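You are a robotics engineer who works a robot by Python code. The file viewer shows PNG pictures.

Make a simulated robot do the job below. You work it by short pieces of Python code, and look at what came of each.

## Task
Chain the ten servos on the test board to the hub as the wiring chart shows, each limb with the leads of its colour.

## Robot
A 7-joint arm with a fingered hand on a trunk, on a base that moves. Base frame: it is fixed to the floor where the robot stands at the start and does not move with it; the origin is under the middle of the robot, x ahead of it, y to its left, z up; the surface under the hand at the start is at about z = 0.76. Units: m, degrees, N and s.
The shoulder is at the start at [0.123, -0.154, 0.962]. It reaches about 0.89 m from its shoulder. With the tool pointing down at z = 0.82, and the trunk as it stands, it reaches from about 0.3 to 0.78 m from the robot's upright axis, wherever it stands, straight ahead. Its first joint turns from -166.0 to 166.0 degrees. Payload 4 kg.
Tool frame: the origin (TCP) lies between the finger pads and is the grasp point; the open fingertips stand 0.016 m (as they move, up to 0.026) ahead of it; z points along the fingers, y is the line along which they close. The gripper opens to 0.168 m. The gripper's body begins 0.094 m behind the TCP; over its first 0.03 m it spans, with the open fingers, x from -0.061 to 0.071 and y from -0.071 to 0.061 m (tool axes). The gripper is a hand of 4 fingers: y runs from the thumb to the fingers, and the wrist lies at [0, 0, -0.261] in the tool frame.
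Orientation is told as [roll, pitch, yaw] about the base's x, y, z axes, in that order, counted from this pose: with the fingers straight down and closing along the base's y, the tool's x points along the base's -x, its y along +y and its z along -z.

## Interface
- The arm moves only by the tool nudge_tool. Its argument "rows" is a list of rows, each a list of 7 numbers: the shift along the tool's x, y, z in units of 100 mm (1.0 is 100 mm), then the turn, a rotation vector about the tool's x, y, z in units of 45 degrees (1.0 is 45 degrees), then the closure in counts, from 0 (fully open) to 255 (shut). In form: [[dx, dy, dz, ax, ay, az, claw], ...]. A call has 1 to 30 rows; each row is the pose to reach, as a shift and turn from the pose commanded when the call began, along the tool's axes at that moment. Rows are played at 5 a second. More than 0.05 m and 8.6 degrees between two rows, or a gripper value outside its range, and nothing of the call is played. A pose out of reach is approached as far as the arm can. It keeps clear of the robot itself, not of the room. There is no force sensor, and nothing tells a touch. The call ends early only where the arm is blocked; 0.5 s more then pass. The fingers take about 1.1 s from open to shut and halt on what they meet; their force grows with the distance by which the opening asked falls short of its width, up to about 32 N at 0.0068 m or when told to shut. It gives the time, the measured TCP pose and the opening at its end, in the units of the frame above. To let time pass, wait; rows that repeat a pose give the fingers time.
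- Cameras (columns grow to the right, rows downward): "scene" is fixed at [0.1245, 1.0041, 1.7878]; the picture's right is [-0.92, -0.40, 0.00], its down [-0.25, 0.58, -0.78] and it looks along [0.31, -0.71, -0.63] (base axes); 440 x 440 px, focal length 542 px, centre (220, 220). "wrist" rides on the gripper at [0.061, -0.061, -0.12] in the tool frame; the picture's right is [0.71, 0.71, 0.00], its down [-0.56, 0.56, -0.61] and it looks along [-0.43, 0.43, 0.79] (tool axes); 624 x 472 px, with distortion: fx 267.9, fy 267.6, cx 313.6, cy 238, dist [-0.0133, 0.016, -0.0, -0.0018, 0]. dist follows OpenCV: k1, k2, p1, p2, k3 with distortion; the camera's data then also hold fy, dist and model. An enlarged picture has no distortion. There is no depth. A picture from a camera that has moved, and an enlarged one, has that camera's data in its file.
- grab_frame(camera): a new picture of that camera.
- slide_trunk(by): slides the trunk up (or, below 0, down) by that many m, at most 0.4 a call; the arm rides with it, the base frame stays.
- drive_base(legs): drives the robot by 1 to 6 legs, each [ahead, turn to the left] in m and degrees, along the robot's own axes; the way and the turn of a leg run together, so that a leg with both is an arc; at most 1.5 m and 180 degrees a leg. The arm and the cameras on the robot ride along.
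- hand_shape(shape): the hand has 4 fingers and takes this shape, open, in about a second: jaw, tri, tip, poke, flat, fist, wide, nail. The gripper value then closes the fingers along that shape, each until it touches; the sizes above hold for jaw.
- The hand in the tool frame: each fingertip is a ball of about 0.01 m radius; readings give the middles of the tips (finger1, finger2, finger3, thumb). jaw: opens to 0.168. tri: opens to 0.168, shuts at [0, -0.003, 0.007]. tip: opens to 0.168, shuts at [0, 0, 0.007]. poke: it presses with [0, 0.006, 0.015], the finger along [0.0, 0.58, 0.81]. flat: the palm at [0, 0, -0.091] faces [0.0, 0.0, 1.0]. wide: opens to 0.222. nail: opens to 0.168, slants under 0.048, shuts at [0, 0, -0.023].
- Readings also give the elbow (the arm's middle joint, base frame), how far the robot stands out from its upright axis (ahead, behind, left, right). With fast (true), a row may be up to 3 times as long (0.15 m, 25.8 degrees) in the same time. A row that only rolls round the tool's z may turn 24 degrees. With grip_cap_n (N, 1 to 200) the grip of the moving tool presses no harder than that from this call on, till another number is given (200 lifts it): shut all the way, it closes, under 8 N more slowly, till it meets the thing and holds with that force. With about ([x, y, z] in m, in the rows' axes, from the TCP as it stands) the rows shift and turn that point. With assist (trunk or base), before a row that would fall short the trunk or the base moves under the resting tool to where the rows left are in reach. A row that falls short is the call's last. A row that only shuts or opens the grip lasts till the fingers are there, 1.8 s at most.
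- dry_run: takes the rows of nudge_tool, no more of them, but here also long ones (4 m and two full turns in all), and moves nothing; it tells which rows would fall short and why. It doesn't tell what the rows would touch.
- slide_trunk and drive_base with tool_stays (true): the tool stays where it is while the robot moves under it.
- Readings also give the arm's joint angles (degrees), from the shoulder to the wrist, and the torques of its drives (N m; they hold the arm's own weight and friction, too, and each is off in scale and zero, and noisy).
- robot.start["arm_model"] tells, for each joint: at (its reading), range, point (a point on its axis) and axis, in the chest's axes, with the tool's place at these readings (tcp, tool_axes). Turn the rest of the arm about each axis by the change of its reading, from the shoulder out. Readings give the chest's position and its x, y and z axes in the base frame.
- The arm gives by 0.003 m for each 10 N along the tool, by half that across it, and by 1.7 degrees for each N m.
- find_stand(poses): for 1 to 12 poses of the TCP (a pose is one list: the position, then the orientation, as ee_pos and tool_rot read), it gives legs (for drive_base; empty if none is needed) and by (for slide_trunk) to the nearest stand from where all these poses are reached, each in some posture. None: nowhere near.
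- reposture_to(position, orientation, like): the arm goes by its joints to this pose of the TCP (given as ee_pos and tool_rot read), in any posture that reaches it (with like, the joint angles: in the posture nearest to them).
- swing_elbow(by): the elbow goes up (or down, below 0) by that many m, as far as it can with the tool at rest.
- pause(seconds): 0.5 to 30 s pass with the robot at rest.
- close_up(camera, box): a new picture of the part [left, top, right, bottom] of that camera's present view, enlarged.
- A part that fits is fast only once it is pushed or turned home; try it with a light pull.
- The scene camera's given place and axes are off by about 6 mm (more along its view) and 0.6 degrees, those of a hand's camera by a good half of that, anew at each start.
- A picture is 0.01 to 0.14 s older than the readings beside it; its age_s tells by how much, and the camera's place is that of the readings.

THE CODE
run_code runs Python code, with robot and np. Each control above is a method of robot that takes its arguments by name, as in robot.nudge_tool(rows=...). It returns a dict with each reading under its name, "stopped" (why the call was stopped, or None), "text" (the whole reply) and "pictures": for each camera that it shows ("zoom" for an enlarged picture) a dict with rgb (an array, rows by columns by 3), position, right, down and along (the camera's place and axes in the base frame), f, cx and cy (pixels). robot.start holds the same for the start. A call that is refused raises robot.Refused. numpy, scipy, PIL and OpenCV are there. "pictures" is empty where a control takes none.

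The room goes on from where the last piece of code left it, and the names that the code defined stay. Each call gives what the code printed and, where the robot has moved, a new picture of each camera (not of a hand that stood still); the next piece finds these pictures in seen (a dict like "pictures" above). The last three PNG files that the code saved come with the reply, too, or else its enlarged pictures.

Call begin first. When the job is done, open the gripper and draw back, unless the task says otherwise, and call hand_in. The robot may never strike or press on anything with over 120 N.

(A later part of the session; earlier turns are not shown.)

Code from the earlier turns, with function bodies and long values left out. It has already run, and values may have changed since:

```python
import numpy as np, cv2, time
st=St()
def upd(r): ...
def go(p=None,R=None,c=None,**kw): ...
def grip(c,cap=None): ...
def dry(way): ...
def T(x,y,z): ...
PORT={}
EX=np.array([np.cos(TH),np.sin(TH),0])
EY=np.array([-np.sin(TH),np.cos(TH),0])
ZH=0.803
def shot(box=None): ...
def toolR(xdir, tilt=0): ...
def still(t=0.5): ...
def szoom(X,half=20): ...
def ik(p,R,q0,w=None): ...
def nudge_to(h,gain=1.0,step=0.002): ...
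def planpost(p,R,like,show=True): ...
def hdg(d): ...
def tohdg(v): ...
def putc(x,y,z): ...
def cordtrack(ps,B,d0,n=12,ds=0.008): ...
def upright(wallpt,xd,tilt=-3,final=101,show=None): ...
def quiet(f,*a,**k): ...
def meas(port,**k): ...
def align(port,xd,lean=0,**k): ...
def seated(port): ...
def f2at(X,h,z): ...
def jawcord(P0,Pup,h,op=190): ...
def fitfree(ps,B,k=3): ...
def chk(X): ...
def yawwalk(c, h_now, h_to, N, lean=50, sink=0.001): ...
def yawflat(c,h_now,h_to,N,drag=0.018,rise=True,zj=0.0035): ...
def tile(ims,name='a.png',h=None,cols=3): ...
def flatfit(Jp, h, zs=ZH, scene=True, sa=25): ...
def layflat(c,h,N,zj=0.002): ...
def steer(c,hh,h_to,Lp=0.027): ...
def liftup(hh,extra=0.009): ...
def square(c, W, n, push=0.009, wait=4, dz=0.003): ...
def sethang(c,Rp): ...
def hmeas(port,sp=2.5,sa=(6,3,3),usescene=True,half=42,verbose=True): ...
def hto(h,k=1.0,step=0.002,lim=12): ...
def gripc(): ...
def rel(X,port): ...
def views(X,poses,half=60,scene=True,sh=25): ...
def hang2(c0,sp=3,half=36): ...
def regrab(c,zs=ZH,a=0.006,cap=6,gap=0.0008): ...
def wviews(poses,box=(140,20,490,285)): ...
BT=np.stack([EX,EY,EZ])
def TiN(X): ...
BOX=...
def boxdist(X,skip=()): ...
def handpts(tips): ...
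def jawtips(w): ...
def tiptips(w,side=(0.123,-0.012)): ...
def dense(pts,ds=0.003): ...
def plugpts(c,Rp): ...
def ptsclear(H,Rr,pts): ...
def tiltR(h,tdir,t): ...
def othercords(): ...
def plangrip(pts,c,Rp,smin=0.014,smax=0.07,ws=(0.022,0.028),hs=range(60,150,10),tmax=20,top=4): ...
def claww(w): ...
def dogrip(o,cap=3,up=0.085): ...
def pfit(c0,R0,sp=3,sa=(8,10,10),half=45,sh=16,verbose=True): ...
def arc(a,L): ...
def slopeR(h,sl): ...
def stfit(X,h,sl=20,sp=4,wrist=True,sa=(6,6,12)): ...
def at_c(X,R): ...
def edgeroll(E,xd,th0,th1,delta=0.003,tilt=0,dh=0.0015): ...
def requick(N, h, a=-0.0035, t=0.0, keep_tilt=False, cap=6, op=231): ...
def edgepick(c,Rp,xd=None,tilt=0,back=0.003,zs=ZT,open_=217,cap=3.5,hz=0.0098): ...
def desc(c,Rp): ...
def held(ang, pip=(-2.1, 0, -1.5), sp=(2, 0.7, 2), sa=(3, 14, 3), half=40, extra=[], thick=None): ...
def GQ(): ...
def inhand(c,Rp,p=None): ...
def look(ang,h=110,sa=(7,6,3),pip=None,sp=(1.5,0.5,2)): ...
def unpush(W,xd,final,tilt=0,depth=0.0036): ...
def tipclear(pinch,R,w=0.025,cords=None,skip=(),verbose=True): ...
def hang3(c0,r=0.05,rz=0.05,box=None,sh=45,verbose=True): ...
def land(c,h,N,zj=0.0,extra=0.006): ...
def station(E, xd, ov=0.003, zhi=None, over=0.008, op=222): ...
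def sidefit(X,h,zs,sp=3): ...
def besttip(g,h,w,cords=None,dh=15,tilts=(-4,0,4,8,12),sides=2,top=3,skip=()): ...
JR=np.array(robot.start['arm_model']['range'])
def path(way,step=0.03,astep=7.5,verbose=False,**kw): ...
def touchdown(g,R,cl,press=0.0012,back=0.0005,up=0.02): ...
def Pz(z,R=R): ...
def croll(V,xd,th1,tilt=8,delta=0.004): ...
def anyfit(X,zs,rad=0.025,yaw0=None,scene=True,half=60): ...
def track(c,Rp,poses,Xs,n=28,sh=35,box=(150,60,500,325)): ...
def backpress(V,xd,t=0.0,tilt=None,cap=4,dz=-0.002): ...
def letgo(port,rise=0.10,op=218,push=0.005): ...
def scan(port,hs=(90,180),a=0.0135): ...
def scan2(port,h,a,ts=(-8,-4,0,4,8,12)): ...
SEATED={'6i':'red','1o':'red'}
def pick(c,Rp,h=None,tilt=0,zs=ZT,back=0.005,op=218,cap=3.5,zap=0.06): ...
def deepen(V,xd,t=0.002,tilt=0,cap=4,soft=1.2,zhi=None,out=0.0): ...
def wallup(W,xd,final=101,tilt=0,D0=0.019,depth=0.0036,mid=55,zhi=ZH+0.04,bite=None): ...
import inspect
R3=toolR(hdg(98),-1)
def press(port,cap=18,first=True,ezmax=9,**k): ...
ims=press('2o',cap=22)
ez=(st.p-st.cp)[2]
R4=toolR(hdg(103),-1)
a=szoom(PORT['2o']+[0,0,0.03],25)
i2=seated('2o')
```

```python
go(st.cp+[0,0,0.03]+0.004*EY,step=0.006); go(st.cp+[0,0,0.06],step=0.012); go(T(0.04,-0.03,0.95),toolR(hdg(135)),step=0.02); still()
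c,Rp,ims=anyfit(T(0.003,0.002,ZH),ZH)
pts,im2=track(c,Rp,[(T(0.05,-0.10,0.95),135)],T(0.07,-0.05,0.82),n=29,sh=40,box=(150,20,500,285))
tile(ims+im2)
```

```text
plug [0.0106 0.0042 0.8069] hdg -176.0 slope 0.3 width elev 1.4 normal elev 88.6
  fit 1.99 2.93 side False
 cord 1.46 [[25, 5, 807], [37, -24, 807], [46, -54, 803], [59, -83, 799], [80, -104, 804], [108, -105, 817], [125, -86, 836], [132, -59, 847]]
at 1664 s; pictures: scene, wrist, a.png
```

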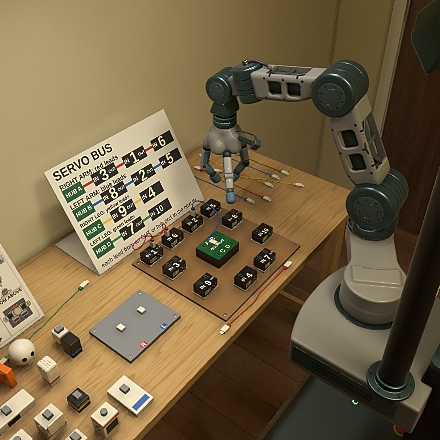

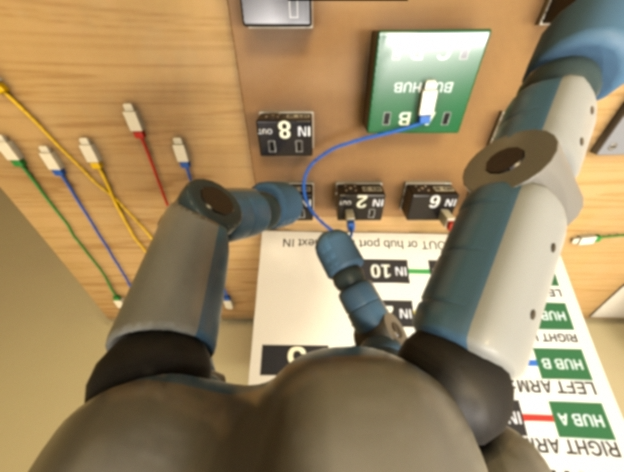

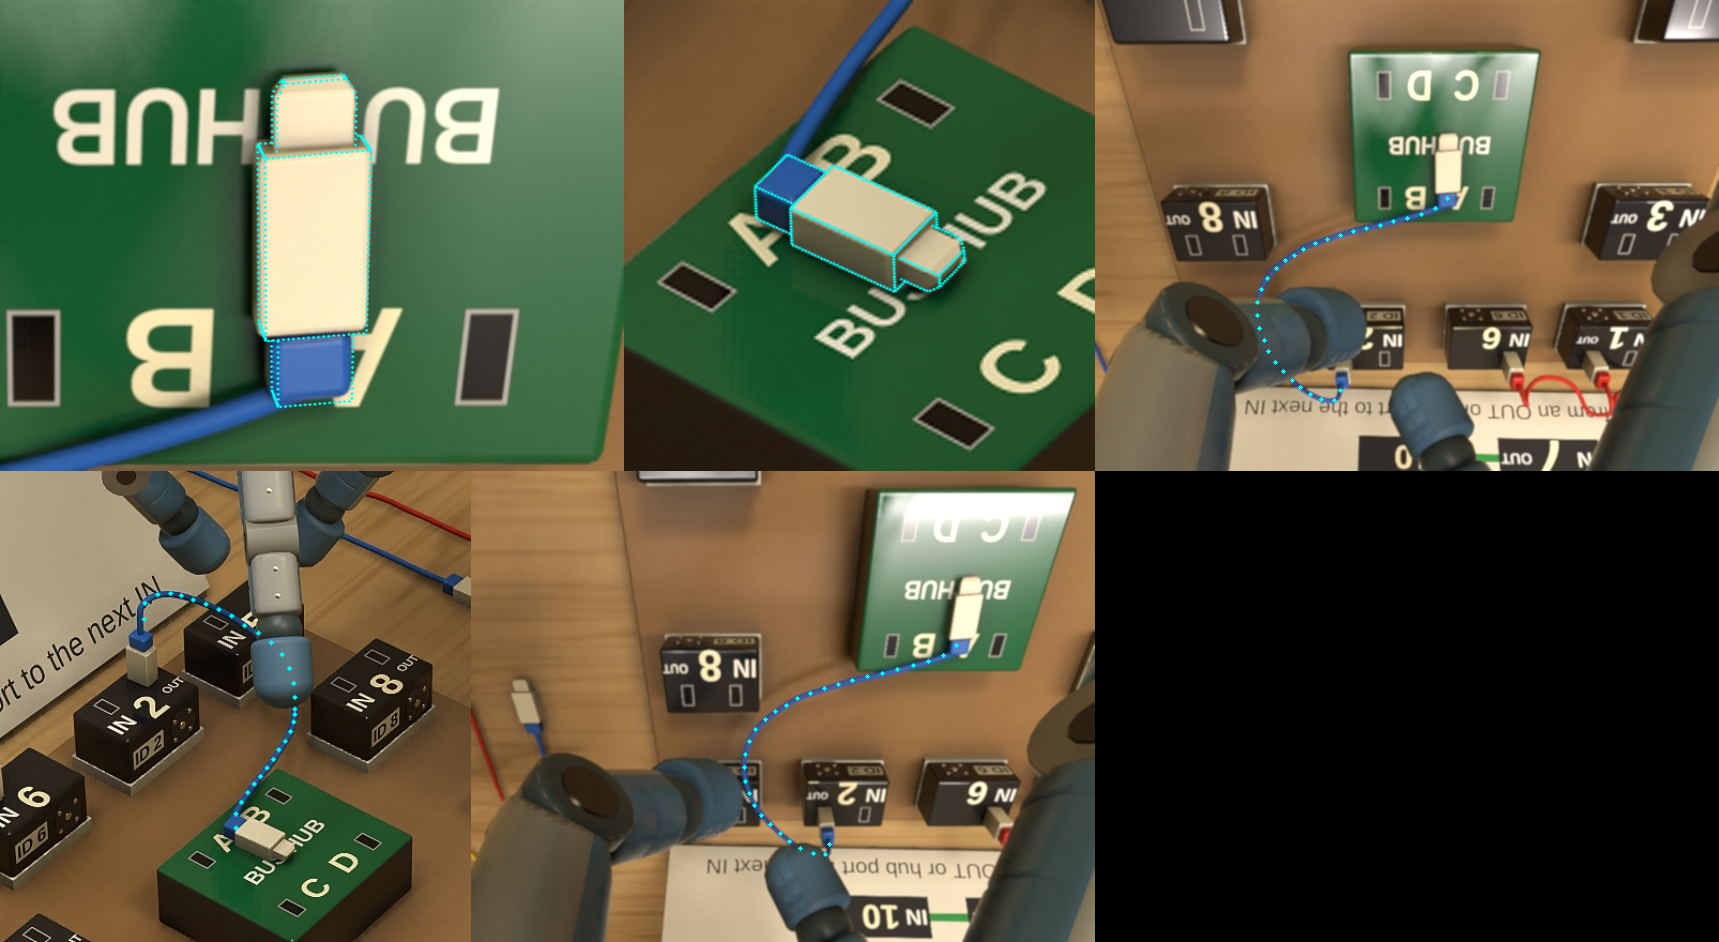

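```python
print([ (np.round(b[0],3).tolist(),np.round(b[1],3).tolist()) for b in BOX])
def corners(anchor=None,maxd=0.185,cords=None,hmin=0,hmax=260,top=12):
    out=[]
    for lo,hi in BOX:
        if abs(hi[2]-ZH)>0.002: continue
        for sx,x in ((-1,lo[0]),(1,hi[0])):
            for sy,y in ((-1,lo[1]),(1,hi[1])):
                V=T(x,y,ZH); d=np.degrees(np.arctan2(sy,sx))%360
                if anchor is not None and np.linalg.norm(V-anchor)>maxd: continue
                for h in (d,(d+180)%360):
                    if not hmin<=h<=hmax: continue
                    best=None
                    for t in (0,4,-4,8,-8):
                        r=tipclear(V+[0,0,0.002],toolR(hdg(h),t),0.009,cords if cords is not None else np.zeros((1,3)),(),False)
                        b=min(r[4][0],r[4][2]); k=min(r[5][0],r[5][2]); p=min(r[4][1],r[4][3])
                        s=min(b,4)-abs(t)*0.2
                        if best is None or s>best[0]: best=(s,round(x,4),round(y,4),round(h),'out' if h==d else 'in',t,b,k,p,None if anchor is None else round(np.linalg.norm(V-anchor),3))
                    if best[6]>1: out.append(best)
    out.sort(key=lambda o:-o[0])
    for o in out[:top]: print(' corner',o[1:])
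    return out
_=corners(PORT['2o']+[0,0,0.027],top=30)
```

```text
[([0.107, 0.098, 0.76], [0.141, 0.152, 0.803]), ([0.107, 0.015, 0.76], [0.141, 0.069, 0.803]), ([0.107, -0.069, 0.76], [0.141, -0.015, 0.803]), ([0.107, -0.152, 0.76], [0.141, -0.098, 0.803]), ([0.027, 0.098, 0.76], [0.061, 0.152, 0.803]), ([0.027, -0.152, 0.76], [0.061, -0.098, 0.803]), ([-0.079, 0.098, 0.76], [-0.044, 0.152, 0.803]), ([-0.079, -0.152, 0.76], [-0.044, -0.098, 0.803]), ([-0.144, 0.015, 0.76], [-0.109, 0.069, 0.803]), ([-0.144, -0.069, 0.76], [-0.109, -0.015, 0.803]), ([-0.04, -0.045, 0.76], [0.04, 0.045, 0.803]), ([-0.17, -0.17, 0.7], [0.17, 0.17, 0.77]), ([-0.195, -0.494, 0.7], [0.5, 1.0, 0.76]), ([-0.066, 0.227, 0.7], [0.075, 0.39, 0.77])]
 corner (0.1411, 0.0983, 135, 'in', 0, np.float64(4.7), np.float64(1050.2), np.float64(0.2), np.float64(0.156))
 corner (0.1411, 0.0152, 135, 'in', 0, np.float64(4.7), np.float64(1027.7), np.float64(0.2), np.float64(0.076))
 corner (0.1411, 0.0688, 45, 'out', 0, np.float64(4.7), np.float64(1011.3), np.float64(0.2), np.float64(0.128))
 corner (0.1411, 0.0688, 225, 'in', 0, np.float64(4.7), np.float64(1011.3), np.float64(0.2), np.float64(0.128))
 corner (0.1411, -0.0688, 135, 'in', 0, np.float64(4.7), np.float64(1011.3), np.float64(0.2), np.float64(0.032))
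 corner (0.1411, -0.0152, 45, 'out', 0, np.float64(4.7), np.float64(1001.6), np.float64(0.2), np.float64(0.049))
 corner (0.1411, -0.0152, 225, 'in', 0, np.float64(4.7), np.float64(1001.6), np.float64(0.2), np.float64(0.049))
 corner (0.1067, -0.1519, 225, 'out', 0, np.float64(26.7), np.float64(980.2), np.float64(0.2), np.float64(0.103))
 corner (0.1067, -0.1519, 45, 'in', 0, np.float64(26.7), np.float64(980.2), np.float64(0.2), np.float64(0.103))
 corner (0.1411, -0.1519, 135, 'in', 0, np.float64(9.0), np.float64(1001.6), np.float64(0.2), np.float64(0.101))
 corner (0.1411, -0.0983, 45, 'out', 0, np.float64(4.7), np.float64(998.7), np.float64(0.2), np.float64(0.051))
 corner (0.1411, -0.0983, 225, 'in', 0, np.float64(4.7), np.float64(998.7), np.float64(0.2), np.float64(0.051))
 corner (0.0267, -0.1519, 225, 'out', 0, np.float64(8.6), np.float64(936.2), np.float64(0.2), np.float64(0.145))
 corner (0.0267, -0.1519, 45, 'in', 0, np.float64(8.6), np.float64(936.2), np.float64(0.2), np.float64(0.145))
 corner (0.0611, -0.1519, 135, 'in', 0, np.float64(26.3), np.float64(955.7), np.float64(0.2), np.float64(0.123))
 corner (0.1067, 0.0983, 225, 'out', -8, np.float64(6.8), np.float64(1007.8), np.float64(-1.6), np.float64(0.158))
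 corner (0.1067, 0.0983, 45, 'in', 8, np.float64(6.8), np.float64(1007.8), np.float64(-1.6), np.float64(0.158))
 corner (0.1067, 0.0152, 225, 'out', -8, np.float64(8.5), np.float64(995.6), np.float64(0.2), np.float64(0.08))
 corner (0.1067, 0.0152, 45, 'in', 8, np.float64(8.5), np.float64(995.6), np.float64(0.2), np.float64(0.08))
 corner (0.1067, 0.0688, 135, 'out', -8, np.float64(6.8), np.float64(1032.8), np.float64(-1.7), np.float64(0.13))
 corner (0.1067, -0.0688, 225, 'out', -8, np.float64(6.8), np.float64(990.1), np.float64(0.2), np.float64(0.039))
 corner (0.1067, -0.0688, 45, 'in', 8, np.float64(6.8), np.float64(990.1), np.float64(0.2), np.float64(0.039))
 corner (0.1067, -0.0152, 135, 'out', -8, np.float64(8.5), np.float64(1012.1), np.float64(0.2), np.float64(0.055))
 corner (0.1067, -0.0983, 135, 'out', -8, np.float64(6.8), np.float64(998.2), np.float64(-1.6), np.float64(0.056))
 corner (0.0611, 0.0983, 135, 'in', 8, np.float64(6.8), np.float64(995.9), np.float64(0.2), np.float64(0.171))
 corner (0.0267, -0.0983, 135, 'out', -8, np.float64(6.9), np.float64(954.9), np.float64(0.2), np.float64(0.117))
 corner (0.0611, -0.0983, 45, 'out', -8, np.float64(6.8), np.float64(941.7), np.float64(0.2), np.float64(0.087))
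 corner (0.0611, -0.0983, 225, 'in', 8, np.float64(6.8), np.float64(941.7), np.float64(0.2), np.float64(0.087))
 corner (-0.0444, -0.0983, 45, 'out', -8, np.float64(6.8), np.float64(887.4), np.float64(0.2), np.float64(0.183))
 corner (-0.0444, -0.0983, 225, 'in', 8, np.float64(6.8), np.float64(887.4), np.float64(0.2), np.float64(0.183))
at 1664 s; pictures: none, as the robot has not moved
```

```python
r=tipclear(c-0.005*Rp[:,0]+[0,0,0.0063],toolR(Rp[:,0]),0.0245,dense(pts[2:]))
go(T(0.016,0.004,0.95),toolR(Rp[:,0]),218,step=0.02)
pick(c,Rp,zs=ZH)
go(st.cp+[0,0,0.03],step=0.008); still(); print(st.w)
st.d=dict(pip=np.array([-5,0,5.5])); ims=look(0,None,sp=(1.5,0.5,1.5)); tile(ims)
```

```text
clear f1,f2,f3,th [[20.7, 0.0, 18.6, 0.0], [107.8, 28.2, 57.2, 5.9], [17.4, 0.0, 9.8, 0.0], [107.8, 28.2, 56.8, 5.9], [22.9, 0.0, 2.1, 0.0], [101.4, 28.2, 57.9, 5.9]]
pick err [-0.7 -0.1  1.8] [0.1 0.4 0.1] w 0.0115 0.0108
0.0108
fit 1.59 0.93 {'pip': array([-4.6,  0.6,  7.7]), 'ang': -0.1, 'skew': array([0.3, 0.5]), 'down': -0.1} w 0.0108
at 1675 s; pictures: scene, wrist, a.png
```

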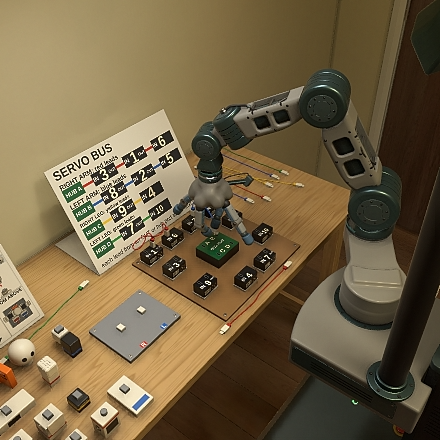

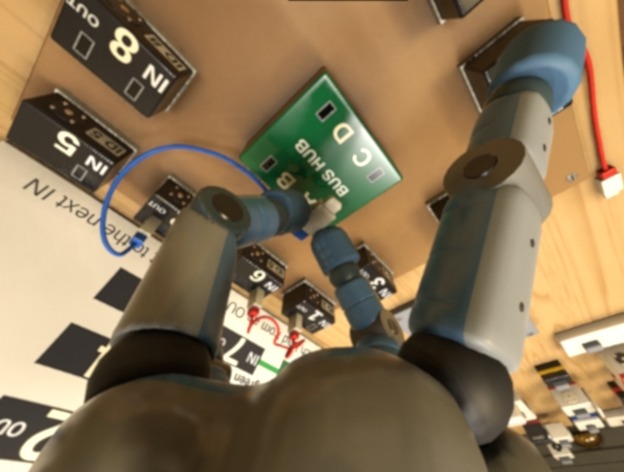

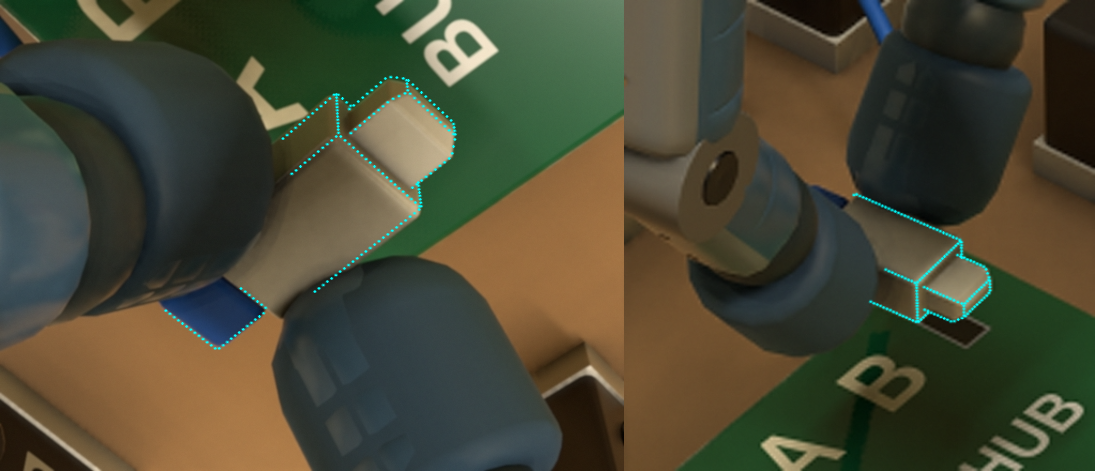

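```python
go(st.cp+[0,0,0.02],step=0.008)
z=deepen(T(0.0611,-0.1519,ZH),hdg(135),t=0.001,zhi=ZH+0.06)
go(st.cp+[0,0,0.02],step=0.005); still()
ims=look(0,None,pip=(-4.6,0,0),sp=(1.5,0.5,2.5),sa=(7,10,3)); print(np.round(st.tips*1000,1).tolist()); tile([z['rgb']]+ims)
```

```text
deepen err [-1.2 -0.  -0.6] 0.009 0.0094
fit 1.92 0.87 {'pip': array([-4.8,  0.4, -1.4]), 'ang': -16.7, 'skew': array([-1.3, -1.5]), 'down': -16.7} w 0.0096
[[107.3, 0.7, -0.3], [-0.3, 13.0, 6.4], [-114.2, -0.1, -4.3], [0.2, -11.5, 6.4]]
at 1687 s; pictures: scene, wrist, a.png
```

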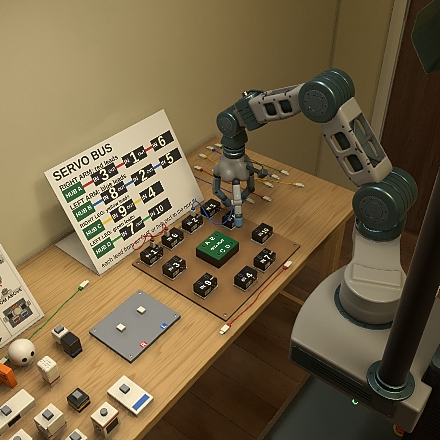

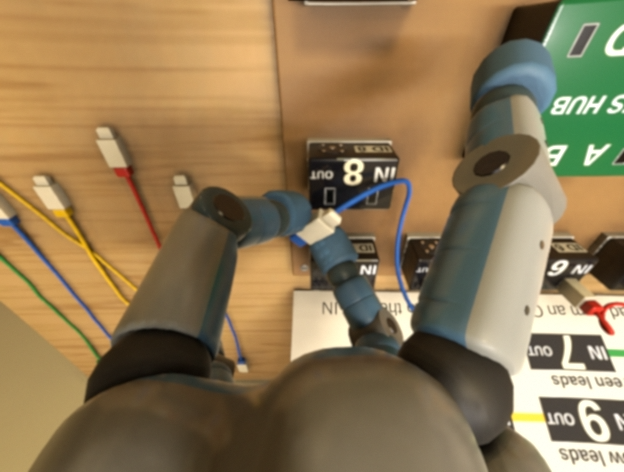

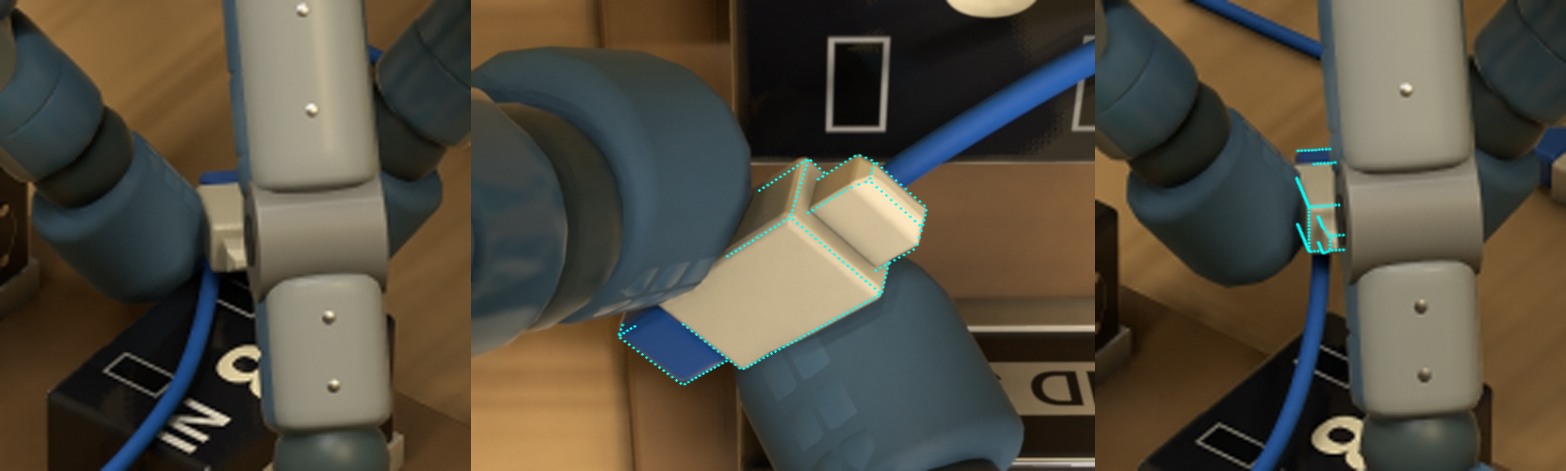

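```python
go(T(0.055,-0.145,0.93),step=0.01); still(); a=shot([150,60,500,325])
go(T(0.035,-0.15,0.935),toolR(hdg(215)),step=0.01,astep=5); still(); b=shot([150,60,500,325])
ims=look(-16,None); tile([a['rgb'],b['rgb'],szoom(T(0.08,-0.1,0.87),40)['rgb']]+ims)
```

```text
fit 1.71 0.86 {'pip': array([-5.2,  0.2, -1.8]), 'ang': -18.0, 'skew': array([-1.5, -2.9]), 'down': -17.8} w 0.0096
at 1694 s; pictures: scene, wrist, a.png
```

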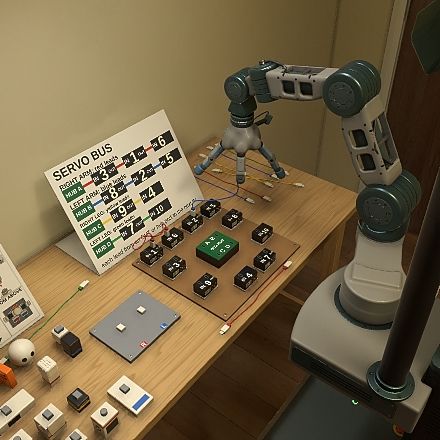

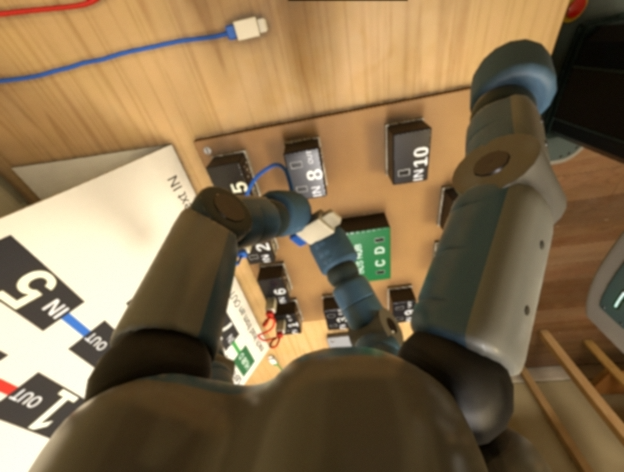

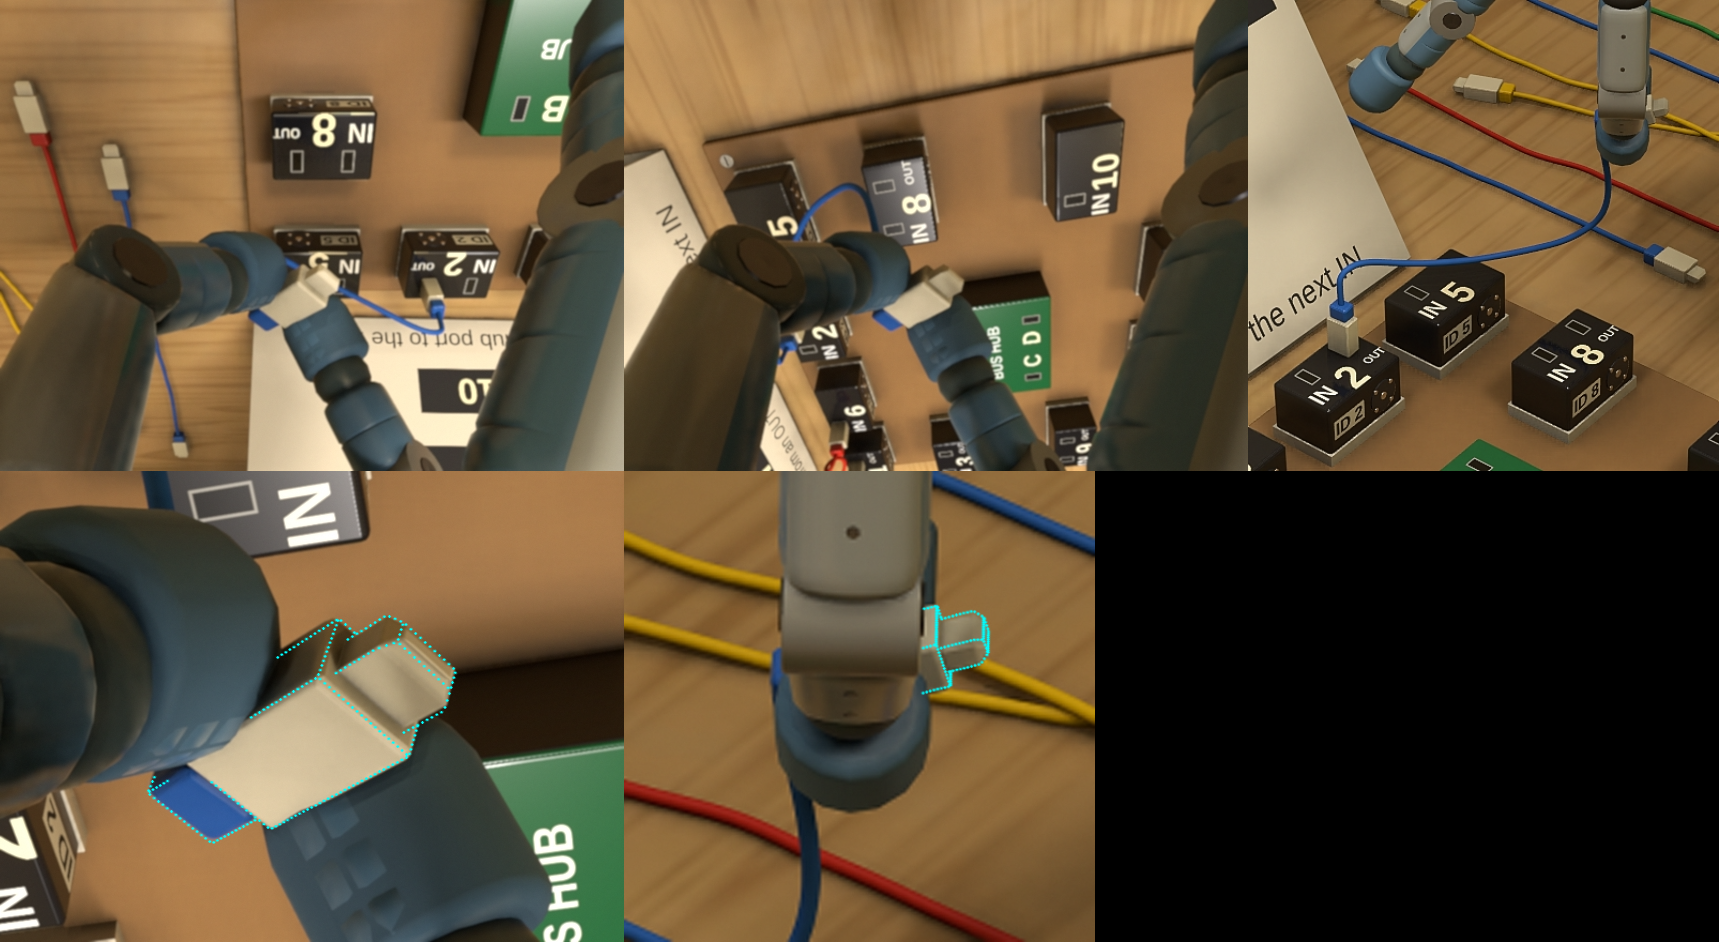

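```python
R=toolR(hdg(225),8)
path([(T(0.008,-0.16,0.89),R,255,0.008),(T(0.002,-0.172,0.845),R,255,0.008),(T(0.012,-0.166,0.828),R,255,0.006)]); still()
a=szoom(T(0.05,-0.12,0.82),32); b=shot([150,60,500,325]); print(st.w); tile([a['rgb'],b['rgb']])
```

```text
0.0096
at 1699 s; pictures: scene, wrist, a.png
```

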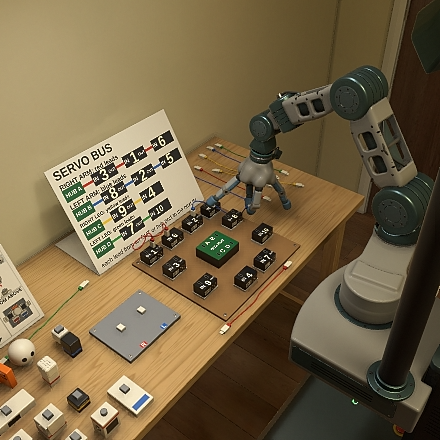

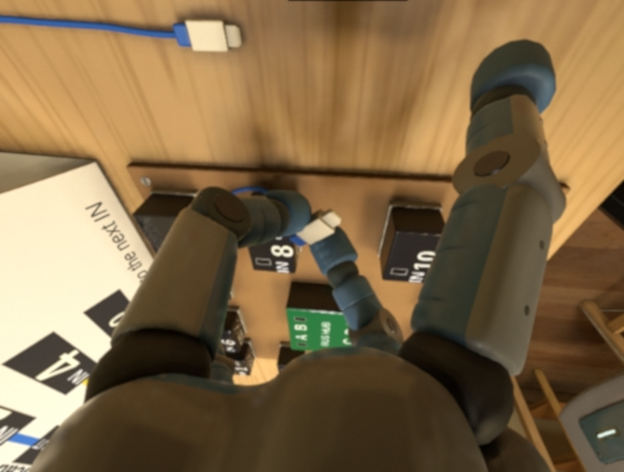

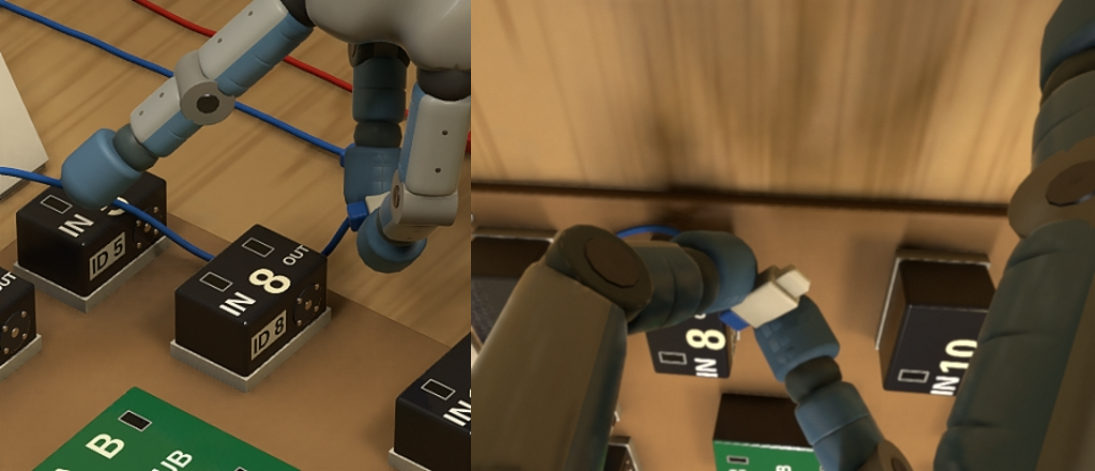

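```python
z=croll(T(0.0267,-0.1519,ZH),hdg(225),28,tilt=8)
go(T(0.03,-0.15,0.88),toolR(hdg(200)),step=0.008); go(T(0.03,-0.12,0.93),toolR(hdg(180)),step=0.008); 
ims=look(18,None,sa=(7,14,3),sp=(1.5,0.5,2)); tile([z['rgb']]+ims+[szoom(T(0.08,-0.1,0.87),40)['rgb']],cols=4)
```

```text
roll err [-1.2  0.5 -0.2] 0.0098
fit 1.61 0.76 {'pip': array([-5. ,  0. , -2.7]), 'ang': 4.2, 'skew': array([ 0.3, -1.1]), 'down': 4.1} w 0.0098
at 1709 s; pictures: scene, wrist, a.png
```

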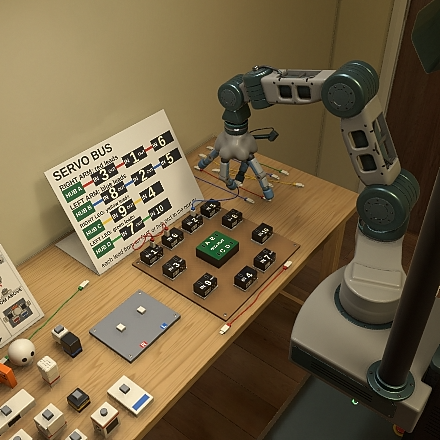

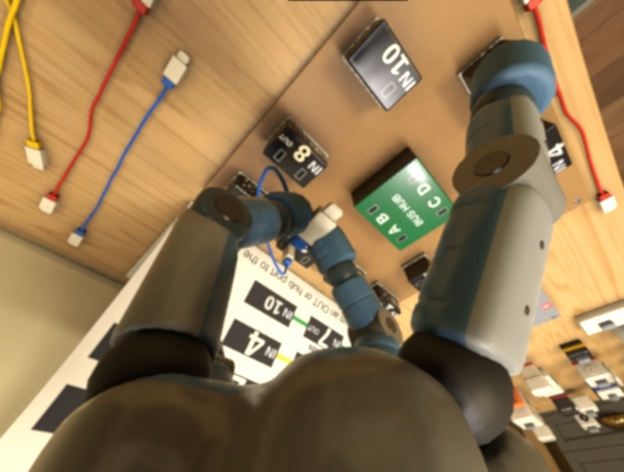

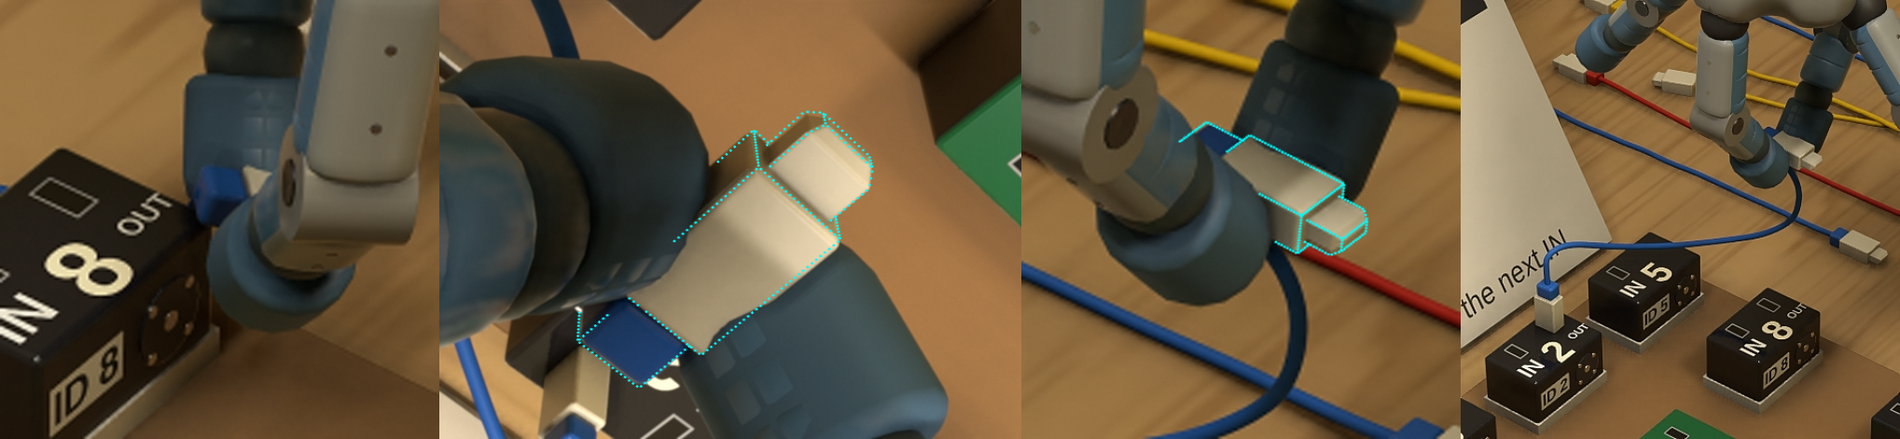

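```python
R=toolR(hdg(180),3)
path([(T(0.0,-0.07,0.905),R,255,0.008),(T(-0.032,-0.06,0.86),R,255,0.008),(T(-0.034,-0.065,0.838),R,255,0.006),(T(-0.022,-0.108,0.836),R,255,0.006)]); still()
a=szoom(T(0.05,-0.09,0.82),36); b=shot([150,60,500,325]); print(st.w); tile([a['rgb'],b['rgb']])
```

```text
0.0098
at 1715 s; pictures: scene, wrist, a.png
```

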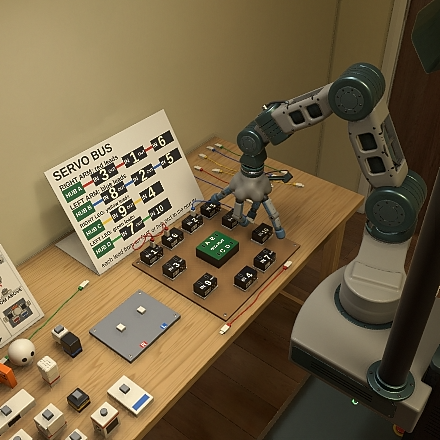

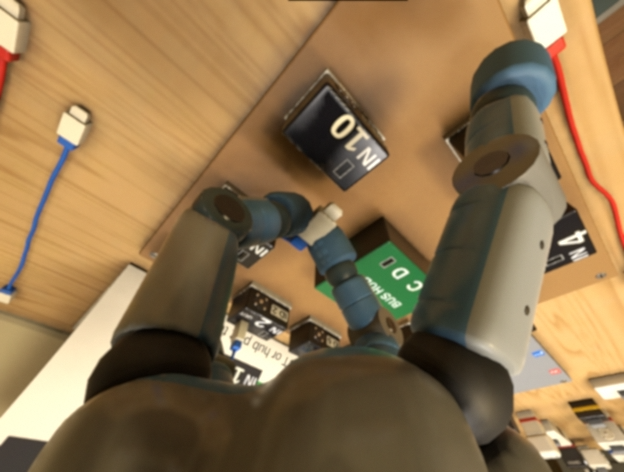

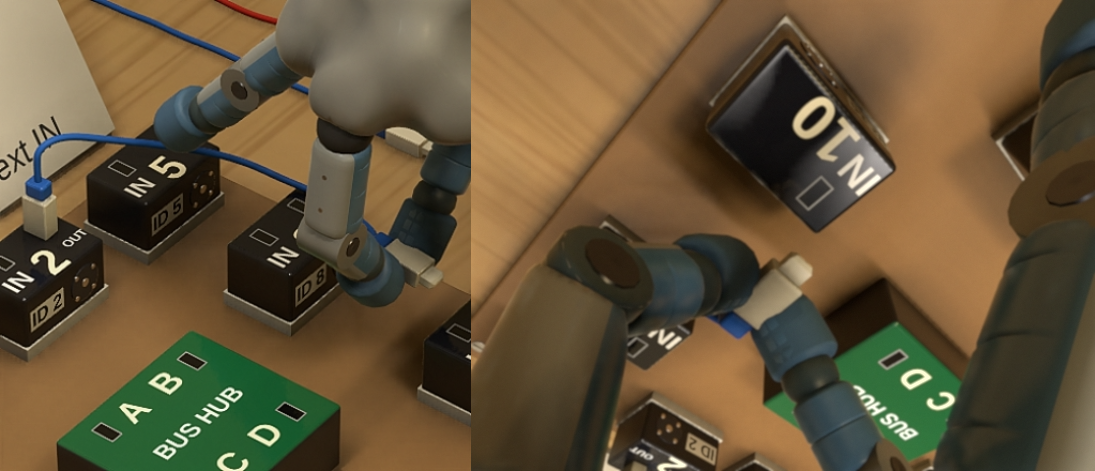

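```python
a=wallup(T(-0.0444,-0.109,ZH),hdg(180),final=98,tilt=3,D0=0.0165,zhi=0.834)
go(T(-0.01,-0.10,0.87),toolR(hdg(170)),step=0.008)
ims=look(90,158,sa=(7,12,3),sp=(1.5,0.5,2)); tile(ims+[szoom(T(0.06,-0.09,0.84),36)['rgb']])
```

```text
wall err [-1.2 -0.3 -0.7] 0.0098
fit 1.05 0.61 {'pip': array([-0.7, -0.1, -0.8]), 'ang': 91.5, 'skew': array([0.7, 0.3]), 'down': 88.4} w 0.0098
at 1728 s; pictures: scene, wrist, a.png
```

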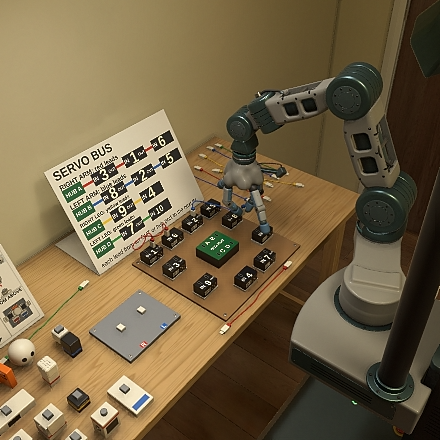

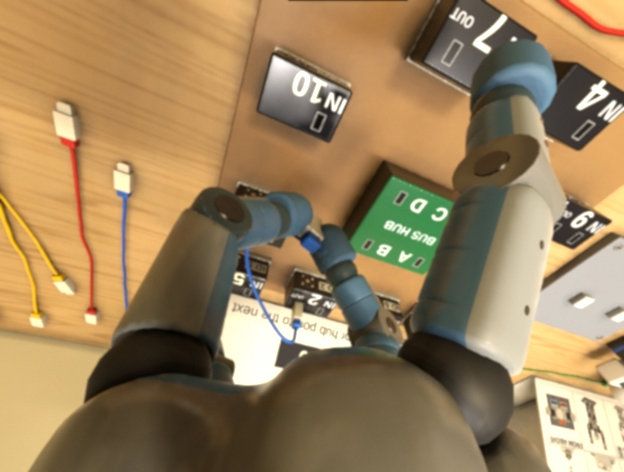

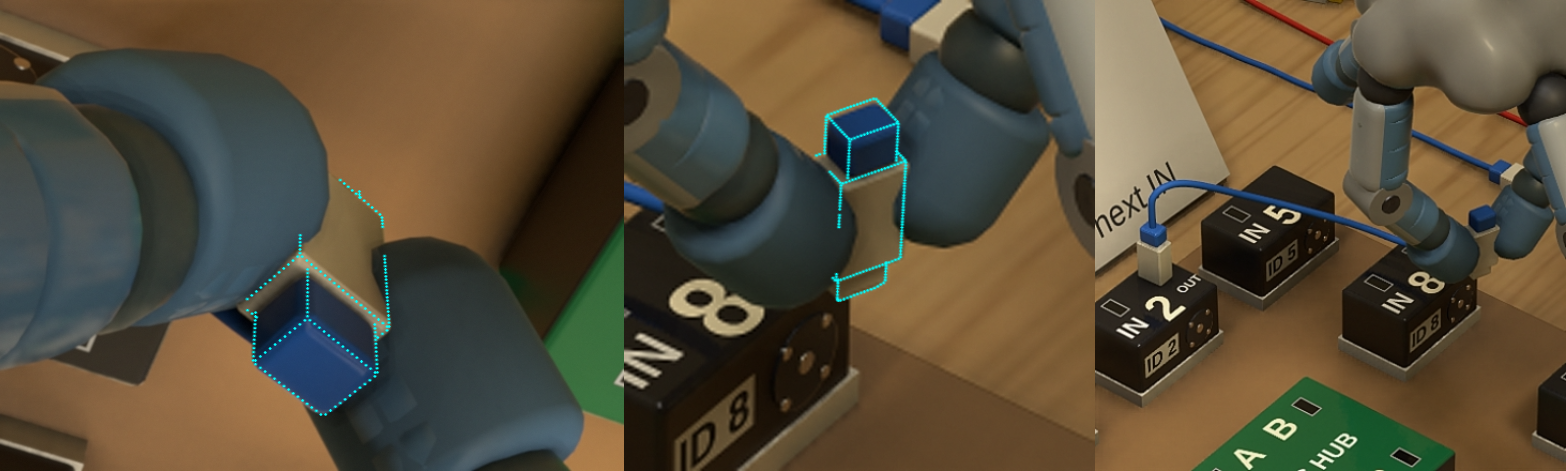

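```python
grip(255,cap=6)
r=robot.pause(seconds=0.5); upd(r); q0=np.array(r['joint angles']); print(q0,JR.tolist())
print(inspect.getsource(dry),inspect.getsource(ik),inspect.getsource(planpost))
for h in (250,260,270):
    way=[(T(0.05,-0.16,0.90),toolR(hdg(225)),255),(T(0.1317,-0.15,0.87),toolR(hdg(h)),255),(T(0.1317,-0.1116,0.825),toolR(hdg(h)),255)]
    print(h); print(dry(way))
```

```text
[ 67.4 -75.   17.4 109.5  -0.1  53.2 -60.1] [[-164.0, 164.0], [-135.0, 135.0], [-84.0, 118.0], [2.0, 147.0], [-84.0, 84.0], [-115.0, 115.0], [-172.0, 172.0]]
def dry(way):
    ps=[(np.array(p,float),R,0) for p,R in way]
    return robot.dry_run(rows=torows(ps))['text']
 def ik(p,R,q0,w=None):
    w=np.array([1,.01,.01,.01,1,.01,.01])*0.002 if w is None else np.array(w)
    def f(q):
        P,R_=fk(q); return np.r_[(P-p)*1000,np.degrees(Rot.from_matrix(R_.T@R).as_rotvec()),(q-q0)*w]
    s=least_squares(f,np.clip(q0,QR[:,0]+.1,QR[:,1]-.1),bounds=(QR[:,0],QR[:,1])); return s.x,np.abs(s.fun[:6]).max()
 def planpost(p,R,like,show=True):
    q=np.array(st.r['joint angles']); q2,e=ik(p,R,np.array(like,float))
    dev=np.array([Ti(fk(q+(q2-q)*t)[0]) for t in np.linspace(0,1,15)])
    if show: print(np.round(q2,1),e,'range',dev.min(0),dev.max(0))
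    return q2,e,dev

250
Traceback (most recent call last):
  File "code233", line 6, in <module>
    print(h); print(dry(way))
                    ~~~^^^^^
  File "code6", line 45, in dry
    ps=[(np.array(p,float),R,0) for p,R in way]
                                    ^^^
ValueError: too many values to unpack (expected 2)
at 1729 s; pictures: scene, wrist
```

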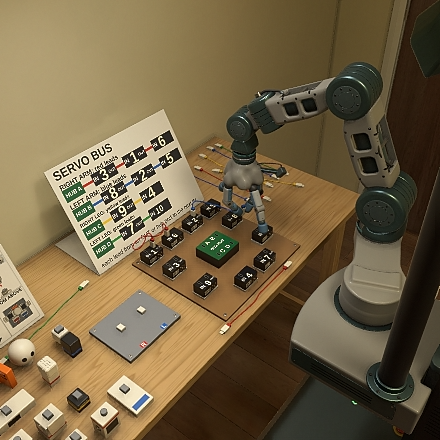

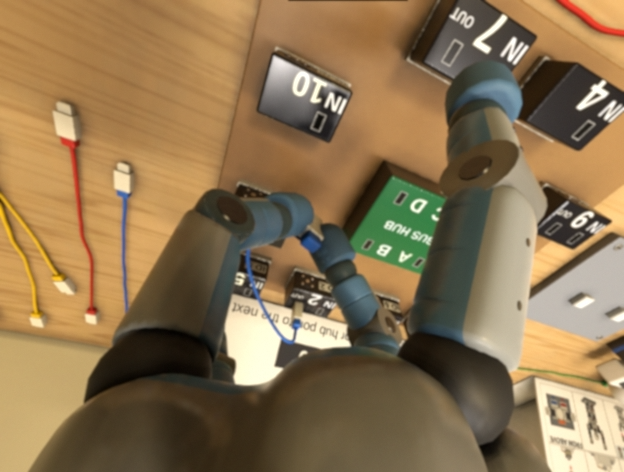

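```python
for h in (260,270):
    way=[(T(0.05,-0.16,0.90),toolR(hdg(225))),(T(0.1317,-0.15,0.87),toolR(hdg(h))),(T(0.1317,-0.1116,0.825),toolR(hdg(h)))]
    print(h,dry(way)[:400])
    q,e=ik(*way[-1],q0+[0,0,0,0,0,0,-100]); print(np.round(q,1),e)
print(np.round(T(0.1317,-0.1116,0.825),3), st.r['chest position'] if 'chest position' in st.r else [k for k in st.r.keys()])
```

```text
260 every row is in reach
fingertips at the last pose, as now bent (base frame): [[0.614, -0.219, 0.82], [0.646, -0.126, 0.82], [0.702, -0.035, 0.824], [0.666, -0.135, 0.819]]
[  67.4  -71.4   50.9   63.4   -0.    65.6 -165.5] 7.605514800605523e-07
270 every row is in reach
fingertips at the last pose, as now bent (base frame): [[0.63, -0.225, 0.82], [0.646, -0.128, 0.82], [0.684, -0.028, 0.824], [0.667, -0.133, 0.819]]
[  84.5  -89.    78.5   11.6   -3.1   89.9 -172. ] 0.00014295362678862892
[ 0.657 -0.131  0.825] [0.0838, 0.1444, 1.0335]
at 1729 s; pictures: scene, wrist
```

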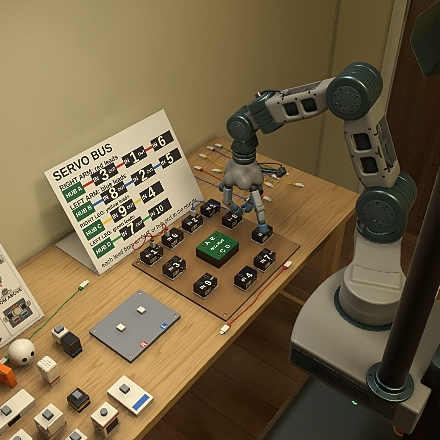

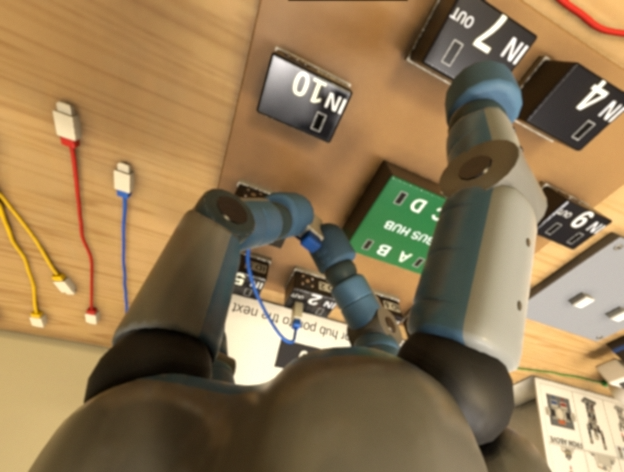

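```python
way=[(T(0.025,-0.13,0.91),toolR(hdg(205)),255,0.008),(T(0.077,-0.173,0.92),toolR(hdg(238)),255,0.008),(T(0.143,-0.183,0.92),toolR(hdg(255)),255,0.008),(T(0.18,-0.17,0.905),toolR(hdg(255)),255,0.008),(T(0.183,-0.145,0.87),toolR(hdg(258)),255,0.006)]
path(way,astep=5); still(); print(st.w,st.r['joint angles'])
a=szoom(T(0.14,-0.10,0.83),32); b=shot([150,60,500,325]); tile([a['rgb'],b['rgb']])
```

```text
JOINTS [  47.6  -44.3   48.4   58.6   -0.3   73.  -170.6]
0.0075 [47.7, -44.3, 48.4, 58.6, -0.4, 72.9, -170.6]
at 1738 s; pictures: scene, wrist, a.png
```

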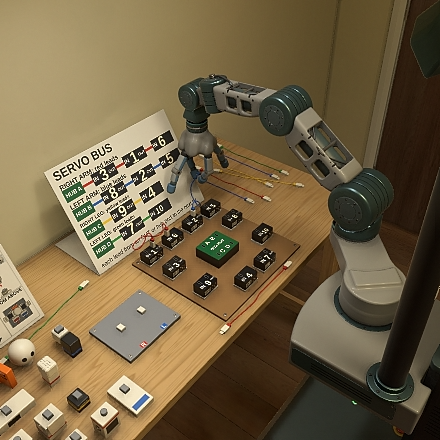

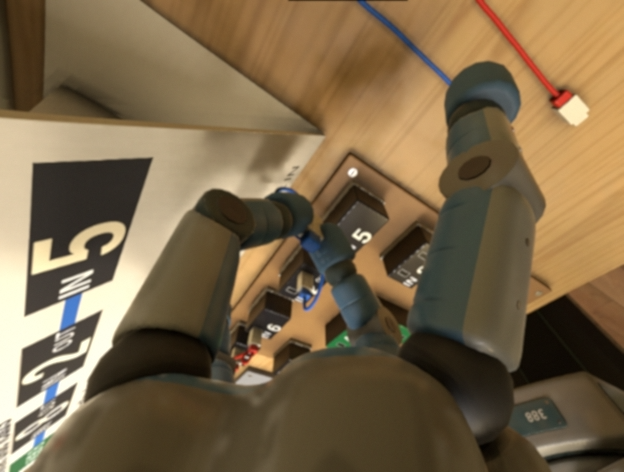

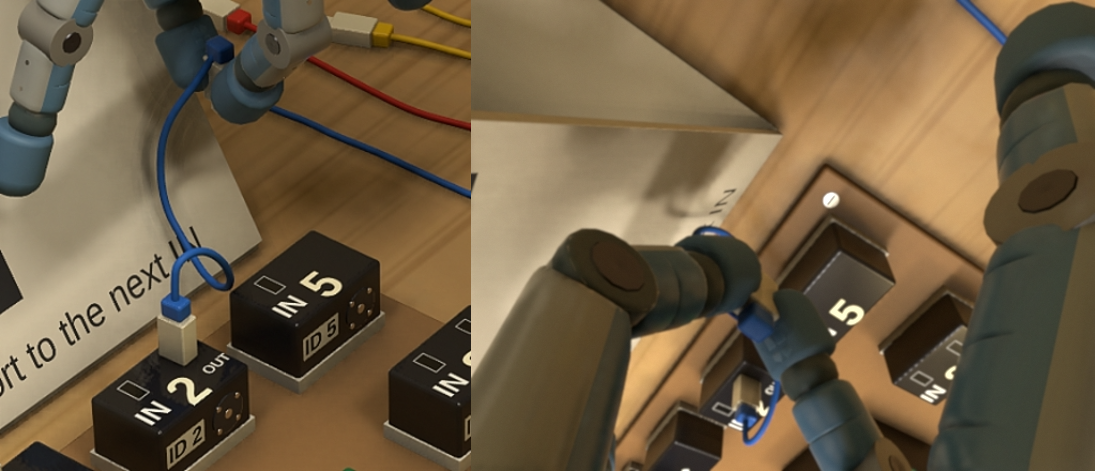

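```python
ims=look(90,None,sa=(10,10,3),sp=(2,0.5,2)); print(np.round(st.tips*1000,1).tolist()); tile(ims+[szoom(st.p-[0,0,0.012],9)['rgb']])
```

```text
fit 1.15 0.24 {'pip': array([-0.5, -0.2, -0.8]), 'ang': 90.5, 'skew': array([ 0.2, -1.1]), 'down': 89.4} w 0.0075
[[98.2, -0.4, 4.8], [0.1, 11.3, 4.7], [-99.6, -0.1, 4.6], [0.5, -10.7, 5.9]]
at 1739 s; pictures: scene, wrist, a.png
```

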